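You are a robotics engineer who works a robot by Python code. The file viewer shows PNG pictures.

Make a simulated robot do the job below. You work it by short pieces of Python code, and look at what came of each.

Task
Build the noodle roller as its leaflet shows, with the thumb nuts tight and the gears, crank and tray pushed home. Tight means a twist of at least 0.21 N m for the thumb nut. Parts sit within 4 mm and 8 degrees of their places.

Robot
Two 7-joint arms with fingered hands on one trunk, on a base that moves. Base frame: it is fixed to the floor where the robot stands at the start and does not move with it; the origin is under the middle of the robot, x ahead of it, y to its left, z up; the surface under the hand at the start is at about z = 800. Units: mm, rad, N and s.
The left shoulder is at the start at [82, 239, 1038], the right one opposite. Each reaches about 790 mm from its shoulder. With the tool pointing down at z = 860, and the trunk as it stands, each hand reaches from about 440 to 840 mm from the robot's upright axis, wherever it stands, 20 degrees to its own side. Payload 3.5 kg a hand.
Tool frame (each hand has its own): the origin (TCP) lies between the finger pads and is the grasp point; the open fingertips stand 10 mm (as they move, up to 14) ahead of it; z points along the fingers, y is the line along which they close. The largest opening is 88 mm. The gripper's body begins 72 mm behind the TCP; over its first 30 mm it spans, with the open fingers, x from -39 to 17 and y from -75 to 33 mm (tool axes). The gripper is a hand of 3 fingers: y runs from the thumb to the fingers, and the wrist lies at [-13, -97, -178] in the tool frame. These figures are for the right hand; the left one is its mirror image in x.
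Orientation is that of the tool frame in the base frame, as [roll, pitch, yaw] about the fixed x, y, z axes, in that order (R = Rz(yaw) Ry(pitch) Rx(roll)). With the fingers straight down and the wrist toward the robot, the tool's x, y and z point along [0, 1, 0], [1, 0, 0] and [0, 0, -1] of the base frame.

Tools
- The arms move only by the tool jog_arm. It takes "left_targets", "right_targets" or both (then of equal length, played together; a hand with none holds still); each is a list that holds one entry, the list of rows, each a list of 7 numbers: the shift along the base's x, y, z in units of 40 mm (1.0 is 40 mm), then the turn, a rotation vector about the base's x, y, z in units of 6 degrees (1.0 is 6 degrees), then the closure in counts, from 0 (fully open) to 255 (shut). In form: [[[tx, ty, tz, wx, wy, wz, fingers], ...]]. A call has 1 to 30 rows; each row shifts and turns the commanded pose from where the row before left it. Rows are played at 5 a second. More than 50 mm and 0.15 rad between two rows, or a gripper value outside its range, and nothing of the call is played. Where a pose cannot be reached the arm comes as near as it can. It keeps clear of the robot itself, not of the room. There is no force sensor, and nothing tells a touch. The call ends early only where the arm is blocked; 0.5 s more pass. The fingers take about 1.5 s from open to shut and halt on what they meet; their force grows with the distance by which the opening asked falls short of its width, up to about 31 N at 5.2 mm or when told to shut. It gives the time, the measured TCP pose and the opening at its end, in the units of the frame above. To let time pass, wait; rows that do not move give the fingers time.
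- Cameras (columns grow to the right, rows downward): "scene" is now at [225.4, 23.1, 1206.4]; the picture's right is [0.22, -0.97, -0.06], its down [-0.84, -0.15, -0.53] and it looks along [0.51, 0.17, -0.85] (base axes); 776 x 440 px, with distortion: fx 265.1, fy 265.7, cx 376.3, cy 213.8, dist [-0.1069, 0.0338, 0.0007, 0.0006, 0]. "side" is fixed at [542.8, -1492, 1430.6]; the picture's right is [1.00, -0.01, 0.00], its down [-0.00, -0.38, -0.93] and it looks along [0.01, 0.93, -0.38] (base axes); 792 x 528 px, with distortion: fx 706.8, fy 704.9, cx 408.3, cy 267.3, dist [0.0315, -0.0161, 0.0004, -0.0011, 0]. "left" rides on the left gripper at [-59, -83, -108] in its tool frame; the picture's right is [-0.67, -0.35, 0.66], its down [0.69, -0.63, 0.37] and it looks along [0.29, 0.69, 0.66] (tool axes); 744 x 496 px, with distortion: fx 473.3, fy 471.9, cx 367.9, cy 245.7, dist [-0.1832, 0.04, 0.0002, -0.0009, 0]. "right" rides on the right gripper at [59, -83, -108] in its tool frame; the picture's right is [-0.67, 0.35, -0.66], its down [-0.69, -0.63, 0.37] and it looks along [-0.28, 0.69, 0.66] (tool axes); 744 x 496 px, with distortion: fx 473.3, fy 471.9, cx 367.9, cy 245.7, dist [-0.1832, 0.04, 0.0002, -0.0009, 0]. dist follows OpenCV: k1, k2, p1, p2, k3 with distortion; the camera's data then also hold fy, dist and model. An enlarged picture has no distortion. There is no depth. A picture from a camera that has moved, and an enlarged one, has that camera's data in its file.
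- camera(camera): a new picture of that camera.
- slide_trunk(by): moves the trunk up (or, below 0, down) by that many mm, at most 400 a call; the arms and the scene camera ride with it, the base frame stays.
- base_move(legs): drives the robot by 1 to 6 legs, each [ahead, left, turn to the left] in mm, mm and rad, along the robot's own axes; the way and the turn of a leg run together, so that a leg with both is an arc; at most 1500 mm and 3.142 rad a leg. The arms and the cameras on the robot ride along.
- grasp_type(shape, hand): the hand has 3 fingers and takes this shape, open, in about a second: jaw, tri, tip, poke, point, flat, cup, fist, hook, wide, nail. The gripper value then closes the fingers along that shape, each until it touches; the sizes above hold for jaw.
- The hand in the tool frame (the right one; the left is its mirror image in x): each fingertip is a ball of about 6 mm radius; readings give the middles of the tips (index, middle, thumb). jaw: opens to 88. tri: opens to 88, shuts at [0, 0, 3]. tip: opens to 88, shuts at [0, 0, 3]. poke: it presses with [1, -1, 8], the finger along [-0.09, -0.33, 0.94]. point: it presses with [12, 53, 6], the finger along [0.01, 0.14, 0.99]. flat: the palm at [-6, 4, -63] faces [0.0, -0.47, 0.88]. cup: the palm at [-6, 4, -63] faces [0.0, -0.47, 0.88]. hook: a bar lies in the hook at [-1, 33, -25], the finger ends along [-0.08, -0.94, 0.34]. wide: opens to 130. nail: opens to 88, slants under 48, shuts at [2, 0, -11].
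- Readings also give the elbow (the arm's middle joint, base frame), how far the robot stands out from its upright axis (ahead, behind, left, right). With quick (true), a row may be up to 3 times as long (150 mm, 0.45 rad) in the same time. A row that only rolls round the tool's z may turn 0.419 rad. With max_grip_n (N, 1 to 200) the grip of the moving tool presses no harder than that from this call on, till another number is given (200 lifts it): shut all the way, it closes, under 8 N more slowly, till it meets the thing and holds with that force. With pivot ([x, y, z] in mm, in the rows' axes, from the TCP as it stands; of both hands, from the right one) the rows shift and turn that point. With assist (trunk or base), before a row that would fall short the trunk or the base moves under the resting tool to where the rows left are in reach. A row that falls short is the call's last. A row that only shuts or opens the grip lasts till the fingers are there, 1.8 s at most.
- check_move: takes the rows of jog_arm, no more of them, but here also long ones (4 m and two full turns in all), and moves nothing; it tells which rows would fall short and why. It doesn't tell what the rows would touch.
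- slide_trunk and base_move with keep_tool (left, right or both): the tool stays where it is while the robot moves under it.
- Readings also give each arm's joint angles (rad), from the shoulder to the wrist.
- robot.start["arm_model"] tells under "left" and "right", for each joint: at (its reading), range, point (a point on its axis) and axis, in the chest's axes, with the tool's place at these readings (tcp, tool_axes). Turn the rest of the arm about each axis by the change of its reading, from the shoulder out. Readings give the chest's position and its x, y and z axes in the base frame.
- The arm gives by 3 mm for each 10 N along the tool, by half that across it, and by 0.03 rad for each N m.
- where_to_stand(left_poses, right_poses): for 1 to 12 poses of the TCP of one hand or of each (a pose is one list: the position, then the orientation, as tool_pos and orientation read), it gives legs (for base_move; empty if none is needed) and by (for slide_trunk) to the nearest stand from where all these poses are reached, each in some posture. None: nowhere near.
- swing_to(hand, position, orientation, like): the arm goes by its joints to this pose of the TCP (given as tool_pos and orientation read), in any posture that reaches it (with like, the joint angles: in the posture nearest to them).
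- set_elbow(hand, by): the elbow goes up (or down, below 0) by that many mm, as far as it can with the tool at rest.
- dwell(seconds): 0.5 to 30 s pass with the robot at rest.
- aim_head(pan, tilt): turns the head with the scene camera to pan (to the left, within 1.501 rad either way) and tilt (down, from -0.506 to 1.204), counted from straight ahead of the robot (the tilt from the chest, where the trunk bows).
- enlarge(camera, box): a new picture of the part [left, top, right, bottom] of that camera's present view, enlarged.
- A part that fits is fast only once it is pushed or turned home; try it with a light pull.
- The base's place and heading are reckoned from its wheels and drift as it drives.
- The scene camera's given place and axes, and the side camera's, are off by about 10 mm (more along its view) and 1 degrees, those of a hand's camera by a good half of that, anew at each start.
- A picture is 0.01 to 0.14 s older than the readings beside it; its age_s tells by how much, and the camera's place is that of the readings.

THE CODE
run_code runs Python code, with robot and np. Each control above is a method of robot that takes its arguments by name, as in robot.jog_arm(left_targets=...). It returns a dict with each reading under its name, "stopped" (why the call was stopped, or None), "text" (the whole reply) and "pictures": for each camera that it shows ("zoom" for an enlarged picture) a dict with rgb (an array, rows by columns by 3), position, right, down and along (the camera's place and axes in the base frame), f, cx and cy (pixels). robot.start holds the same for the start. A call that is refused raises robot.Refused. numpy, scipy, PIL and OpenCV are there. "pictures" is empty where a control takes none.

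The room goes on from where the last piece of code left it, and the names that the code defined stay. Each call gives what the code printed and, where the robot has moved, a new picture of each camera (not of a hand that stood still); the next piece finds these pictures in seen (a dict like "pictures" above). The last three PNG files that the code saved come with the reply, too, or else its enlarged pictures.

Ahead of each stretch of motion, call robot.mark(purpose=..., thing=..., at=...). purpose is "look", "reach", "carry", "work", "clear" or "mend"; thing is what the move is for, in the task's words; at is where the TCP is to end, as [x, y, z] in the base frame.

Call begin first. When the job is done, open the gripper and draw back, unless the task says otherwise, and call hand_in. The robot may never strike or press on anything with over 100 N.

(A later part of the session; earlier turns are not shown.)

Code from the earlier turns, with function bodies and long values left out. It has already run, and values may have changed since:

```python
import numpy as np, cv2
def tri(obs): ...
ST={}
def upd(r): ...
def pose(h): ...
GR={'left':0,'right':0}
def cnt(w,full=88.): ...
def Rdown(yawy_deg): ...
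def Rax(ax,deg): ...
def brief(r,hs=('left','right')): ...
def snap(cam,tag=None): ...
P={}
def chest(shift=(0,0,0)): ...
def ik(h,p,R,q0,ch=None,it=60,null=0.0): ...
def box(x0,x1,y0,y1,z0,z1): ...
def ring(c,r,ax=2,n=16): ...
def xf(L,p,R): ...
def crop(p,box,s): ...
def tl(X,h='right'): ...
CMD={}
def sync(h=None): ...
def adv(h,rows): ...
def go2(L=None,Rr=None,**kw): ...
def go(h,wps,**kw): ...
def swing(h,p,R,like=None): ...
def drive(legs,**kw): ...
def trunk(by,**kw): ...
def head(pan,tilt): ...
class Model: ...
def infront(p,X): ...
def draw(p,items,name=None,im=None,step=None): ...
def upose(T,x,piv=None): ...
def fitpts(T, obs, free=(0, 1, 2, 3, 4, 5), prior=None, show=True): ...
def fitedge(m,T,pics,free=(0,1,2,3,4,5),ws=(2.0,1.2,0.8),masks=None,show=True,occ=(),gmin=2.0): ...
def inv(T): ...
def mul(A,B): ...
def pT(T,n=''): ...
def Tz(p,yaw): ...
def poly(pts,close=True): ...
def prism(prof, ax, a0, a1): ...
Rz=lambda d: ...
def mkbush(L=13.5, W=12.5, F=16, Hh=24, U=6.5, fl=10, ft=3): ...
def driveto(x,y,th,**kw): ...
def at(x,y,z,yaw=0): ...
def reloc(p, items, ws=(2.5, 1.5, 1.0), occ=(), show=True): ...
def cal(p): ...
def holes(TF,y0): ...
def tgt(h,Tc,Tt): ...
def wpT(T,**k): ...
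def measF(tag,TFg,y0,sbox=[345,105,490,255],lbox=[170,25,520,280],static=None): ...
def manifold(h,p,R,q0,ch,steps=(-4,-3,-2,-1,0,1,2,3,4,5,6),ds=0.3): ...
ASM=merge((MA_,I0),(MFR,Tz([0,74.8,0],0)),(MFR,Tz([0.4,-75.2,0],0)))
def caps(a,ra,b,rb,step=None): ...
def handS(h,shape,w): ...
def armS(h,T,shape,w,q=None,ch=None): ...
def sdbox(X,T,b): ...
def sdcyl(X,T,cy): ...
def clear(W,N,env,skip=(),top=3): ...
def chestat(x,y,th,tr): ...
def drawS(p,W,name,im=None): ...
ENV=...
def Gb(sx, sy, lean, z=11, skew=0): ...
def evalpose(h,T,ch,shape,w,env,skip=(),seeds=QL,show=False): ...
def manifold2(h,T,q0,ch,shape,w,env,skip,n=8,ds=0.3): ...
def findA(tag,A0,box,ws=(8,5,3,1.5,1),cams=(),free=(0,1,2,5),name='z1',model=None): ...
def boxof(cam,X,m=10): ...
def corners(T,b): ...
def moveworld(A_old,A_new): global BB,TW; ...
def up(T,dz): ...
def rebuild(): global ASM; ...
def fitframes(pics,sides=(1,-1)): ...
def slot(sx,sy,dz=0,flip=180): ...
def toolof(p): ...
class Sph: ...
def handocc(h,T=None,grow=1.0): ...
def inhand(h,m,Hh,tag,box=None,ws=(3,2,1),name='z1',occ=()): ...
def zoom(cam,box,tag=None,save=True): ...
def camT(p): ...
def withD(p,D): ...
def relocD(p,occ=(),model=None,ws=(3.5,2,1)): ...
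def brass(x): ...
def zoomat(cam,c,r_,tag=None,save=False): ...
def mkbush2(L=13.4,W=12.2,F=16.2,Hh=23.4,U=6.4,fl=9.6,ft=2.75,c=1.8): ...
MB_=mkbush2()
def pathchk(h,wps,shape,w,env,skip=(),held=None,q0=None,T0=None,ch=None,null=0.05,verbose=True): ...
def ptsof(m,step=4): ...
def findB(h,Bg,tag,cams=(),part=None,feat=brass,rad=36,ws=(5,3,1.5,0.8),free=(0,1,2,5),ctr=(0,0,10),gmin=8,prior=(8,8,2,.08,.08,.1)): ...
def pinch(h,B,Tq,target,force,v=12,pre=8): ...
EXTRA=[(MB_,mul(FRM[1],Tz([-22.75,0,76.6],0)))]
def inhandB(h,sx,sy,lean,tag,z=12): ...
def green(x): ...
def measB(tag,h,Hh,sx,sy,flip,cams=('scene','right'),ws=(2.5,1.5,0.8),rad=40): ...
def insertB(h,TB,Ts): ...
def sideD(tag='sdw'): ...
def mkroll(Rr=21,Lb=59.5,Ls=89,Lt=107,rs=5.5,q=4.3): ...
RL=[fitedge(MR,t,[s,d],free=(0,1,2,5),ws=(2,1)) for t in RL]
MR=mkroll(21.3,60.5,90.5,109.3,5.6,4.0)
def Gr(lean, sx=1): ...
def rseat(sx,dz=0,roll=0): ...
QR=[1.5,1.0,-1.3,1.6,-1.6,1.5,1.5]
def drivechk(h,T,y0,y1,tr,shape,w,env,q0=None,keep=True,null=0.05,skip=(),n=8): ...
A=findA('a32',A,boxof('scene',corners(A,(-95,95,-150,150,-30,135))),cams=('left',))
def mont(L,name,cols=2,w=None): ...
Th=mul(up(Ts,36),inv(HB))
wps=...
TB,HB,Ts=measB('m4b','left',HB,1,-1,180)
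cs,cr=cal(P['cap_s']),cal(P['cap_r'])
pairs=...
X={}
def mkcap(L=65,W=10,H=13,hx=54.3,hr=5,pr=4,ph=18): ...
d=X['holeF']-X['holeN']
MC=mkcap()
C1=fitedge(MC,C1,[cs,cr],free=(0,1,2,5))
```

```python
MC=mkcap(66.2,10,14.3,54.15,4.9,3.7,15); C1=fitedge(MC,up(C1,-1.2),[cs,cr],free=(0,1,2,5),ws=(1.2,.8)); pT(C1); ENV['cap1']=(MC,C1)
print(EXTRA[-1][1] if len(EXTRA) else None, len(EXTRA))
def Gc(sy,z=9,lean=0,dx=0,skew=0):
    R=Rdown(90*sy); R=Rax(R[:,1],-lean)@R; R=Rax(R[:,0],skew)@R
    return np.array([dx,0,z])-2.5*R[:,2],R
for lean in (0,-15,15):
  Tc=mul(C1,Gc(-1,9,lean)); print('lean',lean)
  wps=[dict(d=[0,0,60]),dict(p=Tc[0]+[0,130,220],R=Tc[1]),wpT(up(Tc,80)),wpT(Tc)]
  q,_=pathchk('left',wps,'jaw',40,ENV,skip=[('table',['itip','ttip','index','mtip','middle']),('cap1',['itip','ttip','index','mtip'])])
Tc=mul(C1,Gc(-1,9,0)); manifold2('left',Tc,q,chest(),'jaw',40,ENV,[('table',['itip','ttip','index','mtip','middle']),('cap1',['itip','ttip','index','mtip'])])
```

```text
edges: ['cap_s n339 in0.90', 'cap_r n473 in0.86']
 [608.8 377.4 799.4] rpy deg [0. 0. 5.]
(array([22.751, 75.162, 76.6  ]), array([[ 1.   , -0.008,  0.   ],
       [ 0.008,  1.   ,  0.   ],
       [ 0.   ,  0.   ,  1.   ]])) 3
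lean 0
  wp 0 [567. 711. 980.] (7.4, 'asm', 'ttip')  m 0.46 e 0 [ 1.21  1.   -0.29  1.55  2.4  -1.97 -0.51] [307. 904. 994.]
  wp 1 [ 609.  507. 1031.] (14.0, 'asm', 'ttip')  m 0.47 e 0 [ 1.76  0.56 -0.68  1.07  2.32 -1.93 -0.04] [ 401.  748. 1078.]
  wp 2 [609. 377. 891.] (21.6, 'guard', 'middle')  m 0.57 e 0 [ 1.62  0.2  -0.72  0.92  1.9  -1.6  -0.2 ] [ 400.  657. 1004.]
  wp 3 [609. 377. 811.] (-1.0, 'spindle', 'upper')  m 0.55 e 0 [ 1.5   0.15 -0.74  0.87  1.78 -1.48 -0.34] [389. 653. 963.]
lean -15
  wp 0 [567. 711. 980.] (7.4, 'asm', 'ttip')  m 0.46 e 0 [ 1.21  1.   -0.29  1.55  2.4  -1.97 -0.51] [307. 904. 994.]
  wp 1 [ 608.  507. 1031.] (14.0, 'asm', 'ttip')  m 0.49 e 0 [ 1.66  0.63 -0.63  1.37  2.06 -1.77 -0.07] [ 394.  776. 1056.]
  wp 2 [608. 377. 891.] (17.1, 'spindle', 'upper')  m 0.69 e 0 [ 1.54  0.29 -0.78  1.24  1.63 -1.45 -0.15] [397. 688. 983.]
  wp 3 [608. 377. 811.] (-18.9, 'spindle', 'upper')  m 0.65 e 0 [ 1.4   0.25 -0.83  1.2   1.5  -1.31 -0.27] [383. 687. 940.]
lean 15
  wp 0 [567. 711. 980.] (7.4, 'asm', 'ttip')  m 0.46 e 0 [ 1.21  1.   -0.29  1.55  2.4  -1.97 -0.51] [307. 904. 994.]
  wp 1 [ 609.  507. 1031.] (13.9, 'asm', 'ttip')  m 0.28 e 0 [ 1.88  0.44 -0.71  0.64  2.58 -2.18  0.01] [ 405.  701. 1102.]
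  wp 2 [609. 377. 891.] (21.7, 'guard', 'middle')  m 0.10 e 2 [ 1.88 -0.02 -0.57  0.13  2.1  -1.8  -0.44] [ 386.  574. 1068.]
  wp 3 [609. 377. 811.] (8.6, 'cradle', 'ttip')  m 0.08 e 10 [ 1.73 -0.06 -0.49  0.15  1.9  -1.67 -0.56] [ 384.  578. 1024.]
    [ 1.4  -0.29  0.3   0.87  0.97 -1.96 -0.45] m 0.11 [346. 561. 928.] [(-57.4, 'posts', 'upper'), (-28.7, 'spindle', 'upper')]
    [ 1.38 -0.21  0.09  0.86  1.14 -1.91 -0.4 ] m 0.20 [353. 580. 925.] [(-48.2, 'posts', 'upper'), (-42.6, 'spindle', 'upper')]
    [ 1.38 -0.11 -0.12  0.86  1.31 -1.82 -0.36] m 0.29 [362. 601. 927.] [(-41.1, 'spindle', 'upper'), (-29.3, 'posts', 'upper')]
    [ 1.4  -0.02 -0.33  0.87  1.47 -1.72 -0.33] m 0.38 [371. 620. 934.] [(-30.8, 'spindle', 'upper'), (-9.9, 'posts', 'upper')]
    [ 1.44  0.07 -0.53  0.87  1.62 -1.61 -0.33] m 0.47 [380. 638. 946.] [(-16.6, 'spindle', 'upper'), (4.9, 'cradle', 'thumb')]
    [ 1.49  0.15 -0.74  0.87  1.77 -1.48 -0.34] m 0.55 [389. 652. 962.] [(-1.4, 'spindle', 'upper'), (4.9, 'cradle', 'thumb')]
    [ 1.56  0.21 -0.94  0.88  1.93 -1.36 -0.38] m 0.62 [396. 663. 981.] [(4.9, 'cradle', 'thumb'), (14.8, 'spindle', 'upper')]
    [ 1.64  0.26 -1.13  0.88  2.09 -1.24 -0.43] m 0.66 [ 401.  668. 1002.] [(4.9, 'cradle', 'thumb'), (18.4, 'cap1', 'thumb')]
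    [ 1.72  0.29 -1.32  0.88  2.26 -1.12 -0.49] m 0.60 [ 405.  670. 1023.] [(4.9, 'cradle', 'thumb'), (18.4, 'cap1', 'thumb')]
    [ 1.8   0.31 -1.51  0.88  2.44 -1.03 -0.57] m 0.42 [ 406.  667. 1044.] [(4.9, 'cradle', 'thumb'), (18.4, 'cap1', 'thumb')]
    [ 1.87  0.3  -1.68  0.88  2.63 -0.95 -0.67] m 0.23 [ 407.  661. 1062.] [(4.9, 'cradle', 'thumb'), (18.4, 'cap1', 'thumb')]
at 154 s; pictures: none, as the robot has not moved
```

```python
go('left',[dict(d=[0,0,-1.2])],quiet=True)
robot.mark(purpose='clear',thing='bushing',at=[566,710,990])
go('left',[dict(g=cnt(40),gnow=True),dict(d=[0,0,35],v=18),dict(d=[0,-5,45])],quiet=True)
EXTRA.append((MB_,mul(inv(A),slot(1,-1,0,180)))); rebuild(); ENV['asm']=(ASM,A)
robot.mark(purpose='reach',thing='cap',at=[float(x) for x in Tc[0]])
upd(robot.grasp_type(shape='jaw',hand='left')); GR['left']=0
go('left',[dict(p=Tc[0]+[0,130,190],R=Tc[1],g=cnt(50)),wpT(up(Tc,110),g=cnt(34))])
r=upd(robot.set_elbow(hand='left',by=60)); brief(r,['left'])
SK=[('table',['itip','ttip','index','mtip','middle']),('cap1',['itip','ttip','index','mtip'])]
pathchk('left',[wpT(up(Tc,35)),wpT(Tc)],'jaw',34,ENV,skip=SK)
zoomat('scene',slot(1,-1)[0]+[-20,0,10],50,'z3',True);
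```

```text
left p [606.1 379.9 921. ] y [ 0.09  -0.996 -0.001] z [ 0.001  0.001 -1.   ] w 32.8 q [ 1.66  0.24 -0.73  0.98  1.95 -1.64 -0.13] elb [ 400.  664. 1023.]
t 160.9 base [13.8, 443.2, 0.084] chest [66.0, 449.0, 1054.6]
   left meas-cmd [-2.7  2.5  0.1] [ 0.04 -0.05  0.16]
left p [607.6 378.3 920.9] y [ 0.09  -0.996 -0.001] z [ 0.003  0.001 -1.   ] w 32.5 q [ 1.86  0.38 -1.22  0.98  2.3  -1.31 -0.29] elb [ 403.  684. 1081.]
t 162.0 base [13.8, 443.1, 0.084] chest [66.0, 448.5, 1057.5]
  wp 0 [609. 377. 846.] (20.4, 'cradle', 'ttip')  m 0.58 e 0 [ 1.69  0.31 -1.15  0.93  2.14 -1.26 -0.38] [ 405.  674. 1026.]
  wp 1 [609. 377. 811.] (7.2, 'cradle', 'thumb')  m 0.67 e 0 [ 1.63  0.27 -1.14  0.89  2.09 -1.23 -0.43] [ 401.  669. 1004.]
at 162 s; pictures: scene, left, side, z3.png
```

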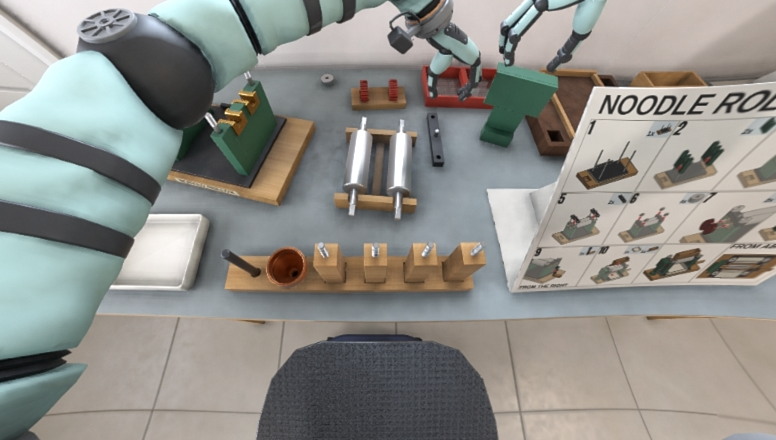

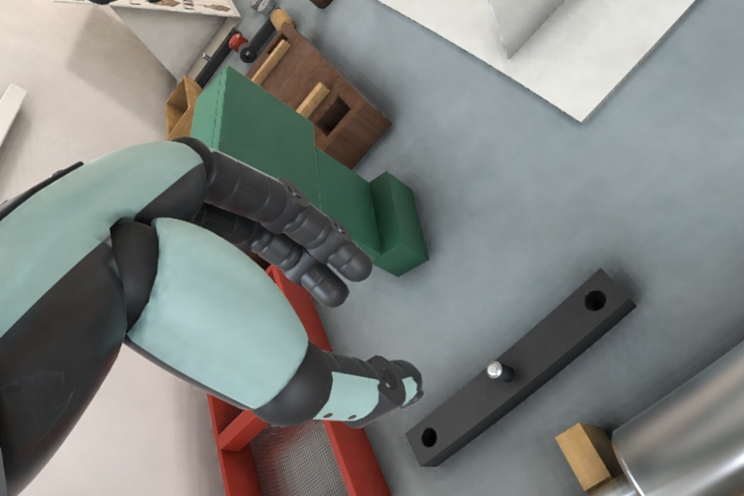

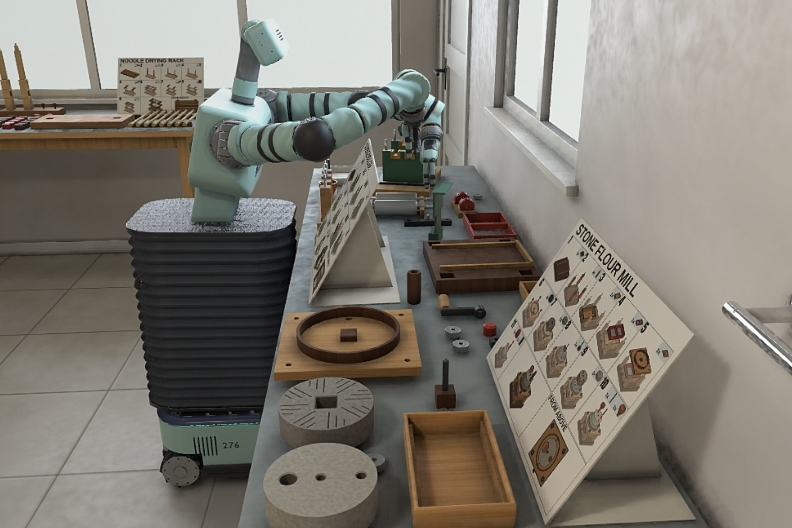

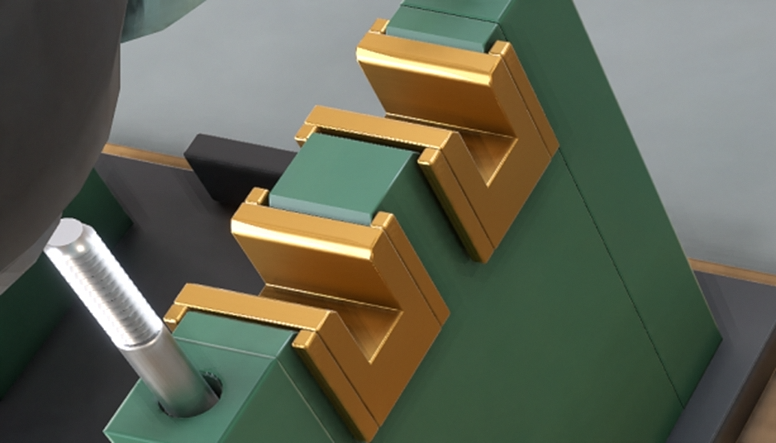

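```python
zoom('left',[170,50,450,290],'guard_l',False)
go('left',[wpT(up(Tc,32),v=30)])
ident=lambda x:x.mean(2)*1.73
C1b,Tq=findB('left',C1,'cp1',cams=('right',),part=MC,feat=None,rad=75,ws=(4,2,1),ctr=(0,0,7),gmin=3)
pathchk('left',[dict(d=[0,0,-32])],'jaw',34,ENV,skip=SK);
```

```text
left p [606.8 378.9 843.5] y [ 0.09  -0.996  0.002] z [ 0.003 -0.001 -1.   ] w 32.5 q [ 1.74  0.35 -1.26  0.98  2.21 -1.18 -0.38] elb [ 406.  682. 1041.]
t 163.6 base [13.8, 443.1, 0.084] chest [66.3, 449.2, 1056.7]
   left meas-cmd [-2.   1.5  0.6] [-0.08 -0.18  0.16]
  edges: ['cp1_own n268 in0.88', 'cp1_right n238 in0.76']
part [608.7 378.  800.2] rpy deg [0.  0.  4.9]
   tips in part [[-5.7, -22.2, 39.3], [8.6, -21.2, 39.5], [-0.9, 25.6, 40.9]]
  wp 0 [609. 377. 811.] (7.2, 'cradle', 'thumb')  m 0.66 e 0 [ 1.67  0.29 -1.23  0.89  2.17 -1.17 -0.46] [ 404.  670. 1014.]
at 164 s; pictures: scene, left, side, z1.png, z2.png
```

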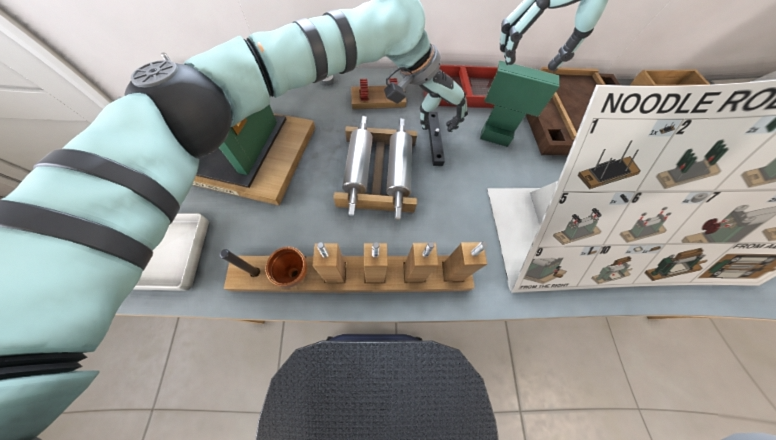

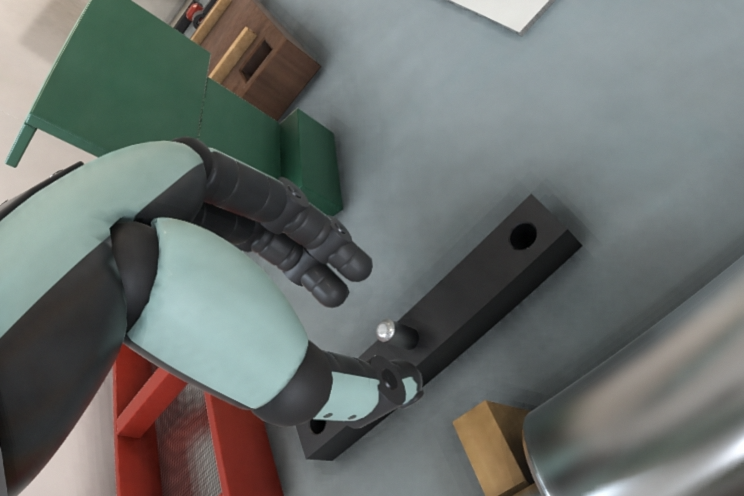

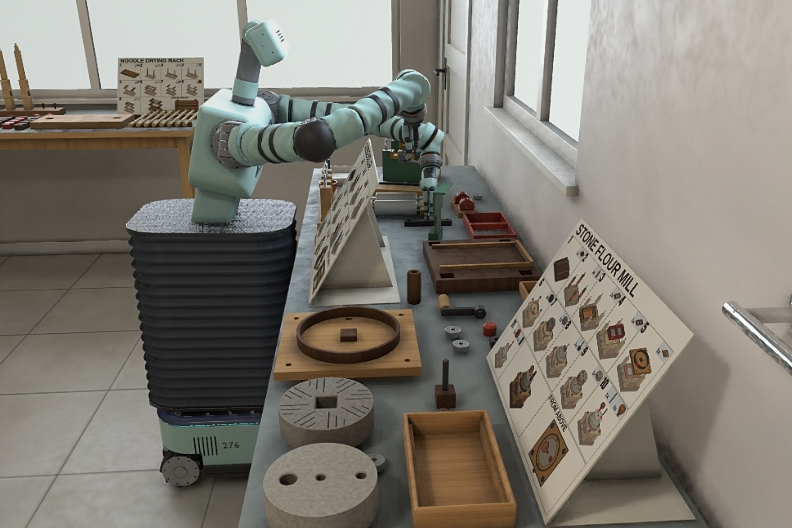

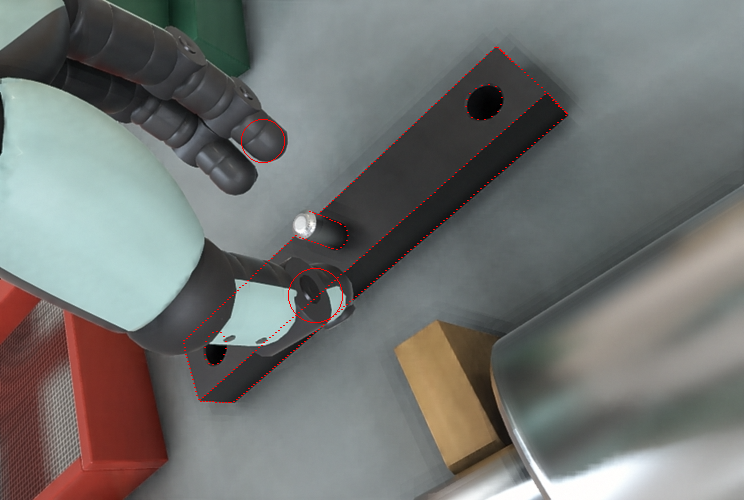

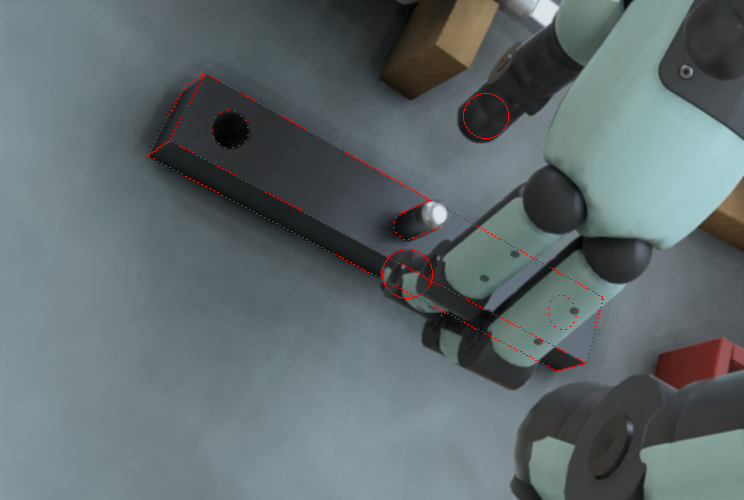

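```python
go('left',[dict(d=[0.3,-1.6,-10],v=12),dict(d=[0,0,-20.3],v=11),dict(g=255,gnow=True)],max_grip_n=16); print(ST['left_fingertips'])
HC=mul(inv(toolof(snap('left'))),C1b)
robot.mark(purpose='carry',thing='cap',at=[560,870,1080])
go('left',[dict(d=[0,0,10],v=10),dict(d=[0,0,50],v=25)])
HC=inhand('left',MC,HC,'cph',box=[270,120,660,496])
```

```text
left p [606.6 374.3 812.9] y [ 0.09  -0.996  0.002] z [ 0.001 -0.001 -1.   ] w 13.3 q [ 1.69  0.3  -1.26  0.93  2.17 -1.14 -0.43] elb [ 403.  678. 1021.]
t 165.9 base [13.8, 443.2, 0.084] chest [66.4, 449.2, 1056.6]
   left meas-cmd [-2.5 -1.5  0.3] [-0.09 -0.07  0.16]
[[-4.4, 12.1, 2.9], [8.9, 12.7, 4.1], [-0.3, -15.2, 2.0]]
left p [607.3 376.  875.5] y [ 0.09  -0.996 -0.001] z [ 0.003  0.001 -1.   ] w 12.8 q [ 1.8   0.36 -1.25  0.98  2.26 -1.22 -0.35] elb [ 410.  680. 1056.]
t 167.0 base [13.8, 443.1, 0.084] chest [66.4, 449.2, 1056.3]
   left meas-cmd [-1.8  0.2  2.9] [ 0.05 -0.17  0.16]
  edges: ['cph n258 in0.84']
t=167.0 in hand [ 0.7 -1.8 12.2] rpy deg [-179.2   -0.4   -0.2]
   world [608.1 376.6 861.7] rpy deg [0.6 0.2 5.3]
   tips in part [[-4.7, -14.0, 9.6], [8.8, -14.2, 9.4], [-0.5, 13.1, 9.6]]
at 167 s; pictures: scene, left, side, z1.png
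```

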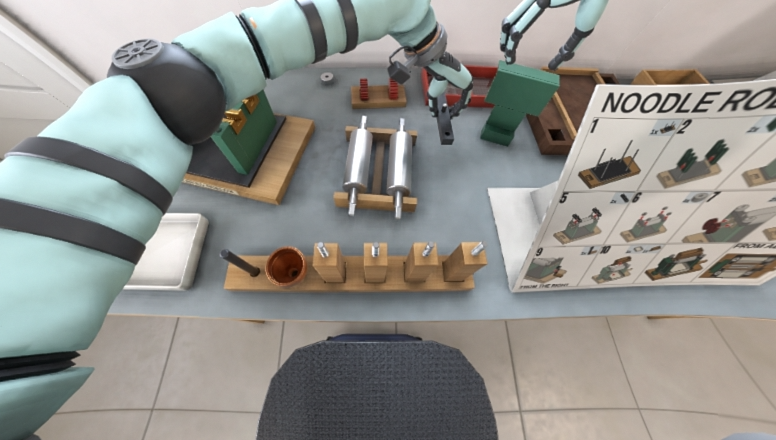

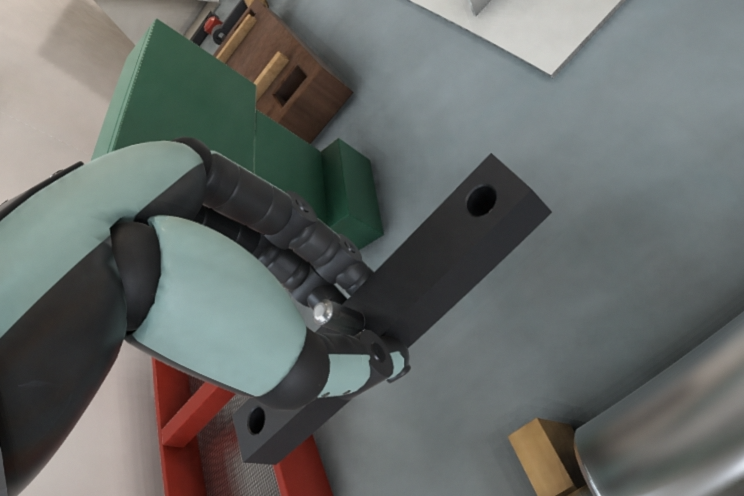

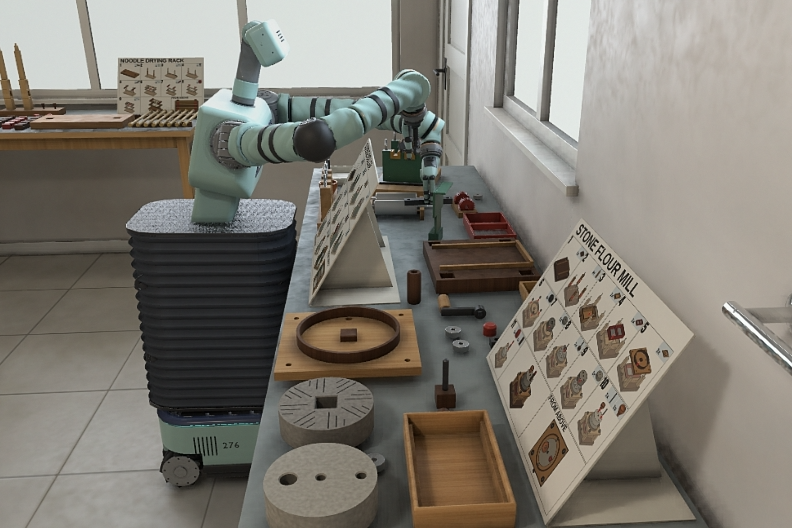

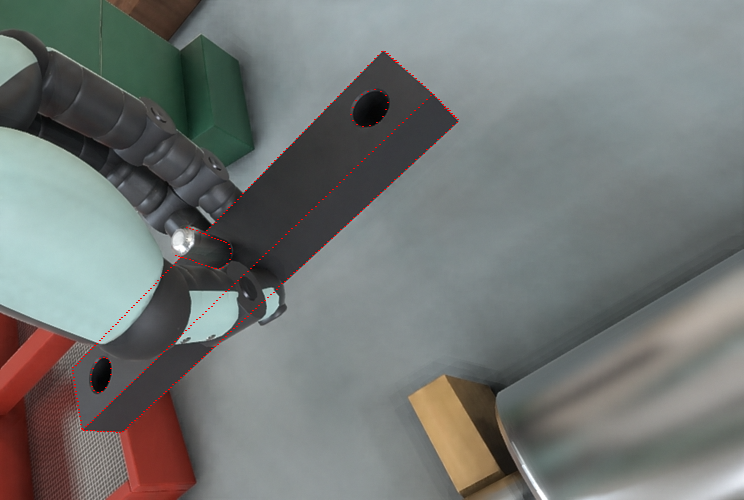

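```python
del ENV['cap1']
rs,rr=cal(P['roll_s']),cal(P['roll_r'])
for i in (0,1):
    pT(RL[i],'old'); RL[i]=fitedge(MR,ENV['R%d'%i][1],[rs,rr],free=(0,1,2,5),ws=(3,2,1)); pT(RL[i],'new'); ENV['R%d'%i]=(MR,RL[i])
draw(rs,[(MR,RL[0]),(MR,RL[1])],'z1'); draw(rr,[(MR,RL[0]),(MR,RL[1])],'z2')
print(MR.boxes,MR.cyls, ENV['leaflet'][0].boxes[:3], ENV['leaflet'][1])
RP=ptsof(MR,5)
def rollsim(i,sx,y,tr,lean=0,q0=QR,z0=120):
    ch=chestat(-9+(728-y)*.078,y,.078,tr); env={k:v for k,v in ENV.items() if k!='R%d'%i}
    Gp=Gr(lean,-1); T1=mul(RL[i],Gp); q=ik('right',up(T1,z0)[0],T1[1],q0,ch,null=0.2)[0]
    T2=mul(rseat(sx),Gr(lean-90,-1)); Tm=mul(at(-10,-90,200,30),Gr(lean-45,-1))
    q,T=pathchk('right',[wpT(T1)],'jaw',54,env,q0=q,T0=up(T1,z0),ch=ch,skip=[('cradle',['itip','mtip','ttip'])])
    q,T=pathchk('right',[wpT(up(T1,z0)),wpT(Tm),wpT(up(T2,65)),wpT(up(T2,18)),wpT(T2)],'jaw',42,env,q0=q,T0=T,ch=ch,held=(RP,inv(Gp)))
    return q,T
for y,tr in((800,60),):
    print(y,tr); rollsim(0,1,y,tr); print(); rollsim(1,-1,y,tr)
```

```text
old [515.8 519.7 828.5] rpy deg [  0.    0.  -89.9]
  edges: ['roll_s n220 in0.47', 'roll_r n223 in0.60']
new [516.  524.  829.4] rpy deg [  0.    0.  -89.4]
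old [516.6 443.6 828.4] rpy deg [  0.    0.  -89.9]
  edges: ['roll_s n222 in0.51', 'roll_r n235 in0.71']
new [516.7 448.1 829.2] rpy deg [  0.    0.  -89.5]
[array([ -4. ,   4. ,  90.5, 109.3,  -4. ,   4. ]), array([  -4. ,    4. , -109.3,  -90.5,   -4. ,    4. ])] [(1, (0, 0, 0), 21.3, -60.5, 60.5), (1, (0, 0, 0), 5.6, 60.5, 90.5), (1, (0, 0, 0), 5.6, -90.5, -60.5)] [array([  -8.,    8., -215.,  215.,    0.,  310.])] (array([329.791,  62.689, 798.   ]), array([[ 0.858, -0.091,  0.505],
       [ 0.078,  0.996,  0.046],
       [-0.508,  0.   ,  0.862]]))
800 60
  wp 0 [518. 524. 832.] (11.9, 'R1', 'ttip')  m 0.96 e 0 [ 1.18  1.36 -1.19  1.49 -1.25  1.25  1.42] [ 274.  327. 1091.]
  wp 0 [518. 524. 952.] (21.9, 'cradle', 'ttip') (8.3, 'cradle', 'part') m 0.96 e 0 [ 1.38  1.48 -1.15  1.55 -1.27  1.49  1.49] [ 264.  322. 1142.]
  wp 1 [ 518.  705. 1033.] (44.2, 'asm', 'mtip') (41.8, 'asm', 'part') m 0.66 e 0 [ 2.    1.1  -1.43  1.85 -1.86  1.76  0.34] [ 342.  435. 1224.]
  wp 2 [564. 790. 988.] (19.1, 'asm', 'middle') (19.6, 'asm', 'part') m 0.11 e 0 [ 2.08  0.62 -1.8   1.88 -2.75  1.74  1.57] [ 382.  574. 1215.]
  wp 3 [564. 790. 941.] (35.9, 'asm', 'palm') (0.8, 'asm', 'part') m 0.08 e 0 [ 2.05  0.54 -1.9   1.85 -2.78  1.67  1.7 ] [ 386.  591. 1198.]
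  wp 4 [564. 790. 923.] (33.8, 'asm', 'palm') (0.8, 'asm', 'part') m 0.07 e 0 [ 2.03  0.51 -1.94  1.84 -2.8   1.64  1.75] [ 388.  598. 1189.]

  wp 0 [518. 448. 832.] (5.4, 'leaflet', 'forearm')  m 1.03 e 0 [ 1.15  1.42 -1.21  1.32 -1.19  1.4   1.15] [ 260.  317. 1097.]
  wp 0 [518. 448. 952.] (5.4, 'leaflet', 'forearm') (8.2, 'cradle', 'part') m 1.02 e 0 [ 1.35  1.54 -1.18  1.38 -1.26  1.65  1.21] [ 248.  313. 1146.]
  wp 1 [ 518.  705. 1033.] (44.4, 'asm', 'mtip') (47.2, 'asm', 'part') m 0.66 e 0 [ 1.98  1.1  -1.4   1.85 -1.88  1.78  0.33] [ 343.  434. 1220.]
  wp 2 [519. 797. 988.] (18.8, 'asm', 'middle') (19.9, 'asm', 'part') m 0.10 e 0 [ 2.13  0.58 -1.8   2.01 -2.76  1.85  1.64] [ 377.  589. 1227.]
  wp 3 [519. 797. 941.] (42.9, 'asm', 'middle') (0.8, 'asm', 'part') m 0.08 e 0 [ 2.1   0.49 -1.91  1.97 -2.79  1.77  1.79] [ 381.  609. 1209.]
  wp 4 [519. 797. 923.] (38.8, 'asm', 'middle') (0.8, 'asm', 'part') m 0.06 e 0 [ 2.08  0.46 -1.95  1.96 -2.8   1.75  1.83] [ 383.  617. 1201.]
at 167 s; pictures: z1.png, z2.png
```

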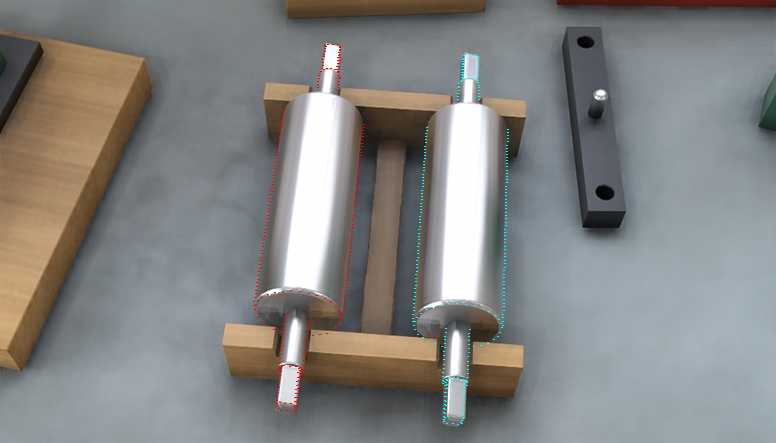

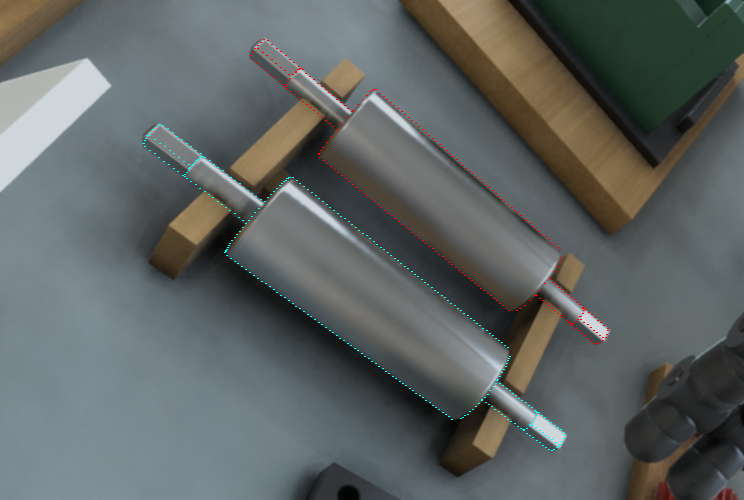

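```python
def ev1(h,T,ch,shape,w,env,skip,q0,null=0.15):
    q,e,m,el=ik(h,T[0],T[1],q0,ch,it=40,null=null)
    if e>1: return 'X'
    W,N=armS(h,T,shape,w,q,ch); c=clear(W,N,env,skip,2); return 'm%.2f ez%.0f %s'%(m,el[2],' '.join('%s:%s:%.0f'%(b,d,a) for a,b,d in c))
qpl=[2.03,.51,-1.94,1.84,-2.6,1.64,1.75]
for y in (740,800,860):
  for tr in (16,60,100):
    ch=chestat(-9+(728-y)*.078,y,.078,tr)
    for lean in (0,-12):
        e1={k:v for k,v in ENV.items() if k not in('R0','R1')}
        print(y,tr,lean,'|',ev1('right',mul(RL[1],Gr(lean,-1)),ch,'jaw',54,e1,[],QR),'|',ev1('right',mul(rseat(-1),Gr(lean-90,-1)),ch,'jaw',54,e1,[],qpl))
```

```text
740 16 0 | m0.90 ez1067 leaflet:forearm:-20 cradle:mtip:8 | m0.42 ez1212 asm:middle:37 table:middle:67
740 16 -12 | m0.82 ez1079 cradle:mtip:1 leaflet:forearm:4 | m0.31 ez1210 asm:middle:31 table:middle:62
740 60 0 | m1.03 ez1088 leaflet:forearm:-15 cradle:mtip:8 | m0.38 ez1228 asm:middle:37 table:middle:67
740 60 -12 | m0.94 ez1102 cradle:mtip:1 leaflet:forearm:10 | m0.27 ez1220 asm:middle:31 table:middle:62
740 100 0 | m1.18 ez1104 leaflet:forearm:-8 cradle:mtip:8 | m0.34 ez1237 asm:middle:37 table:middle:67
740 100 -12 | m1.08 ez1121 cradle:mtip:1 table:mtip:15 | m0.23 ez1223 asm:middle:31 table:middle:62
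800 16 0 | m1.01 ez1073 leaflet:forearm:2 cradle:mtip:8 | m0.30 ez1221 asm:middle:37 table:middle:67
800 16 -12 | m0.95 ez1084 cradle:mtip:1 table:mtip:15 | m0.18 ez1223 asm:middle:31 table:middle:62
800 60 0 | m1.15 ez1092 leaflet:forearm:5 cradle:mtip:8 | m0.25 ez1238 asm:middle:37 table:middle:67
800 60 -12 | m1.07 ez1106 cradle:mtip:1 table:mtip:15 | m0.14 ez1234 asm:middle:31 table:middle:62
800 100 0 | m1.12 ez1108 cradle:mtip:8 leaflet:forearm:11 | m0.20 ez1249 asm:middle:37 table:middle:67
800 100 -12 | m1.22 ez1124 cradle:mtip:1 table:mtip:15 | m0.11 ez1238 asm:middle:31 table:middle:62
860 16 0 | m1.01 ez1072 cradle:mtip:8 leaflet:forearm:21 | m0.16 ez1222 asm:middle:37 table:middle:67
860 16 -12 | m0.99 ez1085 cradle:mtip:1 table:mtip:15 | m0.03 ez1231 asm:middle:31 table:middle:62
860 60 0 | m1.06 ez1091 cradle:mtip:8 table:mtip:21 | m0.10 ez1241 asm:middle:37 table:middle:67
860 60 -12 | m1.12 ez1106 cradle:mtip:1 table:mtip:15 | m0.02 ez1246 asm:middle:31 table:middle:62
860 100 0 | m0.86 ez1105 cradle:mtip:8 table:mtip:21 | m0.05 ez1253 asm:middle:37 table:middle:67
860 100 -12 | m1.06 ez1122 cradle:mtip:1 table:mtip:15 | X
at 167 s; pictures: none, as the robot has not moved
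```

```python
for y,tr in ((770,16),(800,16)):
    ch=chestat(-9+(728-y)*.078,y,.078,tr); print(y,tr)
    manifold2('right',mul(RL[1],Gr(-4,-1)),QR,ch,'jaw',54,{k:ENV[k] for k in('leaflet','posts','guard')},[],n=4)
    print(); manifold2('right',mul(rseat(-1),Gr(-94,-1)),qpl,ch,'jaw',54,{k:ENV[k] for k in('leaflet','posts','spindle','asm','tray')},[],n=4)
```

```text
770 16
    [ 0.78  1.28 -0.35  1.55 -1.84  1.8   1.4 ] m 0.96 [258. 284. 982.] [(-19.4, 'posts', 'forearm'), (-3.7, 'leaflet', 'forearm')]
    [ 0.85  1.37 -0.52  1.55 -1.67  1.67  1.42] m 0.96 [ 258.  278. 1009.] [(-4.2, 'leaflet', 'forearm'), (3.9, 'posts', 'forearm')]
    [ 0.96  1.45 -0.71  1.56 -1.53  1.55  1.42] m 0.95 [ 259.  276. 1034.] [(-4.2, 'leaflet', 'forearm'), (23.7, 'posts', 'forearm')]
    [ 1.09  1.51 -0.92  1.57 -1.4   1.46  1.41] m 0.95 [ 261.  277. 1056.] [(-3.0, 'leaflet', 'forearm'), (38.5, 'posts', 'forearm')]
    [ 1.24  1.54 -1.13  1.57 -1.29  1.39  1.4 ] m 0.94 [ 264.  279. 1075.] [(-1.1, 'leaflet', 'forearm'), (51.4, 'posts', 'forearm')]
    [ 1.4   1.56 -1.35  1.58 -1.2   1.32  1.37] m 0.94 [ 267.  283. 1092.] [(1.1, 'leaflet', 'forearm'), (62.5, 'posts', 'forearm')]
    [ 1.57  1.57 -1.58  1.58 -1.11  1.27  1.34] m 0.94 [ 270.  288. 1108.] [(3.5, 'leaflet', 'forearm'), (71.8, 'posts', 'forearm')]
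    [ 1.74  1.56 -1.8   1.58 -1.01  1.22  1.3 ] m 0.77 [ 274.  293. 1123.] [(5.8, 'leaflet', 'forearm'), (81.0, 'posts', 'forearm')]
    [ 1.9   1.54 -2.02  1.57 -0.91  1.17  1.25] m 0.55 [ 279.  301. 1138.] [(8.1, 'leaflet', 'forearm'), (83.7, 'guard', 'wrist')]

    [ 2.22  0.43 -1.86  1.97 -2.81  1.92  1.74] m 0.05 [ 393.  609. 1172.] [(34.7, 'asm', 'middle'), (79.6, 'tray', 'palm')]
    [ 2.33  0.39 -1.96  1.96 -2.67  1.77  1.88] m 0.20 [ 378.  627. 1198.] [(34.7, 'asm', 'middle'), (79.6, 'tray', 'palm')]
    [ 2.44  0.33 -2.07  1.96 -2.53  1.61  2.02] m 0.33 [ 358.  647. 1221.] [(34.7, 'asm', 'middle'), (79.6, 'tray', 'palm')]
    [ 2.55  0.26 -2.17  1.96 -2.4   1.44  2.15] m 0.40 [ 333.  671. 1241.] [(34.7, 'asm', 'middle'), (79.6, 'tray', 'palm')]
    [ 2.66  0.17 -2.27  1.95 -2.27  1.27  2.27] m 0.30 [ 305.  696. 1255.] [(34.7, 'asm', 'middle'), (79.6, 'tray', 'palm')]
    [ 2.76  0.07 -2.36  1.95 -2.15  1.09  2.39] m 0.20 [ 274.  723. 1262.] [(34.7, 'asm', 'middle'), (79.6, 'tray', 'palm')]
    [ 2.86 -0.04 -2.44  1.94 -2.03  0.9   2.49] m 0.10 [ 241.  749. 1262.] [(34.7, 'asm', 'middle'), (79.6, 'tray', 'palm')]
800 16
    [ 0.77  1.31 -0.34  1.47 -1.82  1.84  1.29] m 1.03 [251. 310. 989.] [(-12.7, 'posts', 'forearm'), (8.8, 'leaflet', 'forearm')]
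    [ 0.84  1.4  -0.52  1.47 -1.65  1.71  1.31] m 1.04 [ 250.  305. 1015.] [(7.4, 'leaflet', 'forearm'), (8.5, 'posts', 'forearm')]
    [ 0.95  1.47 -0.71  1.48 -1.51  1.6   1.31] m 1.03 [ 252.  304. 1038.] [(7.6, 'leaflet', 'forearm'), (26.3, 'posts', 'forearm')]
    [ 1.08  1.53 -0.93  1.49 -1.38  1.51  1.3 ] m 1.03 [ 254.  305. 1059.] [(8.9, 'leaflet', 'forearm'), (40.2, 'posts', 'forearm')]
    [ 1.23  1.56 -1.15  1.49 -1.27  1.44  1.28] m 1.00 [ 257.  307. 1077.] [(10.6, 'leaflet', 'forearm'), (52.3, 'posts', 'forearm')]
    [ 1.39  1.58 -1.37  1.5  -1.18  1.39  1.26] m 0.99 [ 260.  311. 1093.] [(12.0, 'leaflet', 'forearm'), (62.2, 'posts', 'forearm')]
    [ 1.56  1.59 -1.59  1.5  -1.09  1.33  1.23] m 0.97 [ 264.  315. 1108.] [(13.4, 'leaflet', 'forearm'), (71.0, 'posts', 'forearm')]
    [ 1.73  1.58 -1.82  1.5  -1.    1.29  1.19] m 0.75 [ 268.  321. 1122.] [(15.1, 'leaflet', 'forearm'), (79.7, 'posts', 'forearm')]
    [ 1.89  1.56 -2.04  1.49 -0.9   1.24  1.14] m 0.53 [ 273.  328. 1136.] [(17.3, 'leaflet', 'forearm'), (83.7, 'guard', 'wrist')]

    [ 2.32  0.48 -1.99  2.06 -2.72  1.78  1.9 ] m 0.14 [ 380.  630. 1201.] [(34.7, 'asm', 'middle'), (79.6, 'tray', 'palm')]
    [ 2.43  0.42 -2.1   2.05 -2.6   1.62  2.04] m 0.27 [ 362.  652. 1225.] [(34.7, 'asm', 'middle'), (79.6, 'tray', 'palm')]
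    [ 2.54  0.34 -2.2   2.05 -2.48  1.45  2.18] m 0.37 [ 339.  678. 1246.] [(34.7, 'asm', 'middle'), (79.6, 'tray', 'palm')]
    [ 2.65  0.25 -2.3   2.04 -2.36  1.28  2.31] m 0.27 [ 312.  705. 1261.] [(34.7, 'asm', 'middle'), (79.6, 'tray', 'palm')]
    [ 2.75  0.14 -2.39  2.04 -2.26  1.11  2.45] m 0.18 [ 282.  734. 1269.] [(34.7, 'asm', 'middle'), (79.6, 'tray', 'palm')]
    [ 2.85  0.02 -2.47  2.03 -2.17  0.93  2.58] m 0.09 [ 249.  764. 1270.] [(34.7, 'asm', 'middle'), (79.6, 'tray', 'palm')]
at 167 s; pictures: none, as the robot has not moved
```

```python
Tpark=(np.array([615,640,1050.]),Rdown(-95))
wps=[dict(p=[610,430,985]),wpT(Tpark)]
q,_=pathchk('left',wps,'jaw',20,ENV,held=(ptsof(MC),HC))
go('left',wps)
driveto(-9+(728-820)*.078,820,0.078)
A0=A; A=findA('a33',up(A,0),boxof('scene',corners(A,(-95,95,-150,150,-30,135))),cams=('left','right')); moveworld(A0,A)
RL=[ENV['R0'][1],ENV['R1'][1]]
p=snap('scene'); lf=ENV['leaflet']; draw(p,[(Model([],box(*lf[0].boxes[0])),lf[1]),(MR,RL[0]),(MR,RL[1])]).resize((1552,880)).save('z2.png')
```

```text
wp 0 [610. 430. 985.] (28.8, 'guard', 'middle') (35.5, 'gears', 'part') m 0.53 e 0 [ 1.86  0.49 -1.03  1.02  2.34 -1.55 -0.2 ] [ 406.  713. 1094.]
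  wp 1 [ 615.  640. 1050.] (89.1, 'asm', 'upper') (89.3, 'asm', 'part') m 0.15 e 0 [ 1.79  0.77 -0.74  0.87  2.71 -2.25 -0.27] [ 384.  799. 1106.]
left p [ 611.8  641.2 1050.9] y [-0.089 -0.996  0.008] z [ 0.005 -0.008 -1.   ] w 12.7 q [ 1.82  0.82 -0.84  0.92  2.76 -2.16 -0.32] elb [ 378.  810. 1112.]
t 169.5 base [13.7, 443.2, 0.084] chest [64.4, 450.3, 1057.3]
   left meas-cmd [-3.2  1.2  0.9] [-0.46 -0.3  -0.1 ]
left p [ 583.7 1015.7 1049.2] y [-0.097 -0.995 -0.001] z [ 0.004  0.    -1.   ] w 11.8 q [ 1.82  0.82 -0.85  0.92  2.76 -2.17 -0.32] elb [ 346. 1189. 1115.]
right p [ 530.   669.8 1020.7] y [ 0.118  0.993 -0.001] z [-0.007  0.    -1.   ] w 42.8 q [ 1.66  1.33 -0.96  1.66 -1.48  1.58  2.06] elb [ 323.  390. 1118.]
t 172.0 base [-17.4, 827.1, 0.081] chest [35.1, 828.9, 1056.7]
  edges: ['a33_s n1136 in0.70', 'a33_left n1040 in0.67', 'a33_right n1191 in0.74']
A [542.5 788.8 832.5] rpy deg [ 0.   0.  -8.7]
at 172 s; pictures: scene, right, left, side, z1.png, z2.png
```

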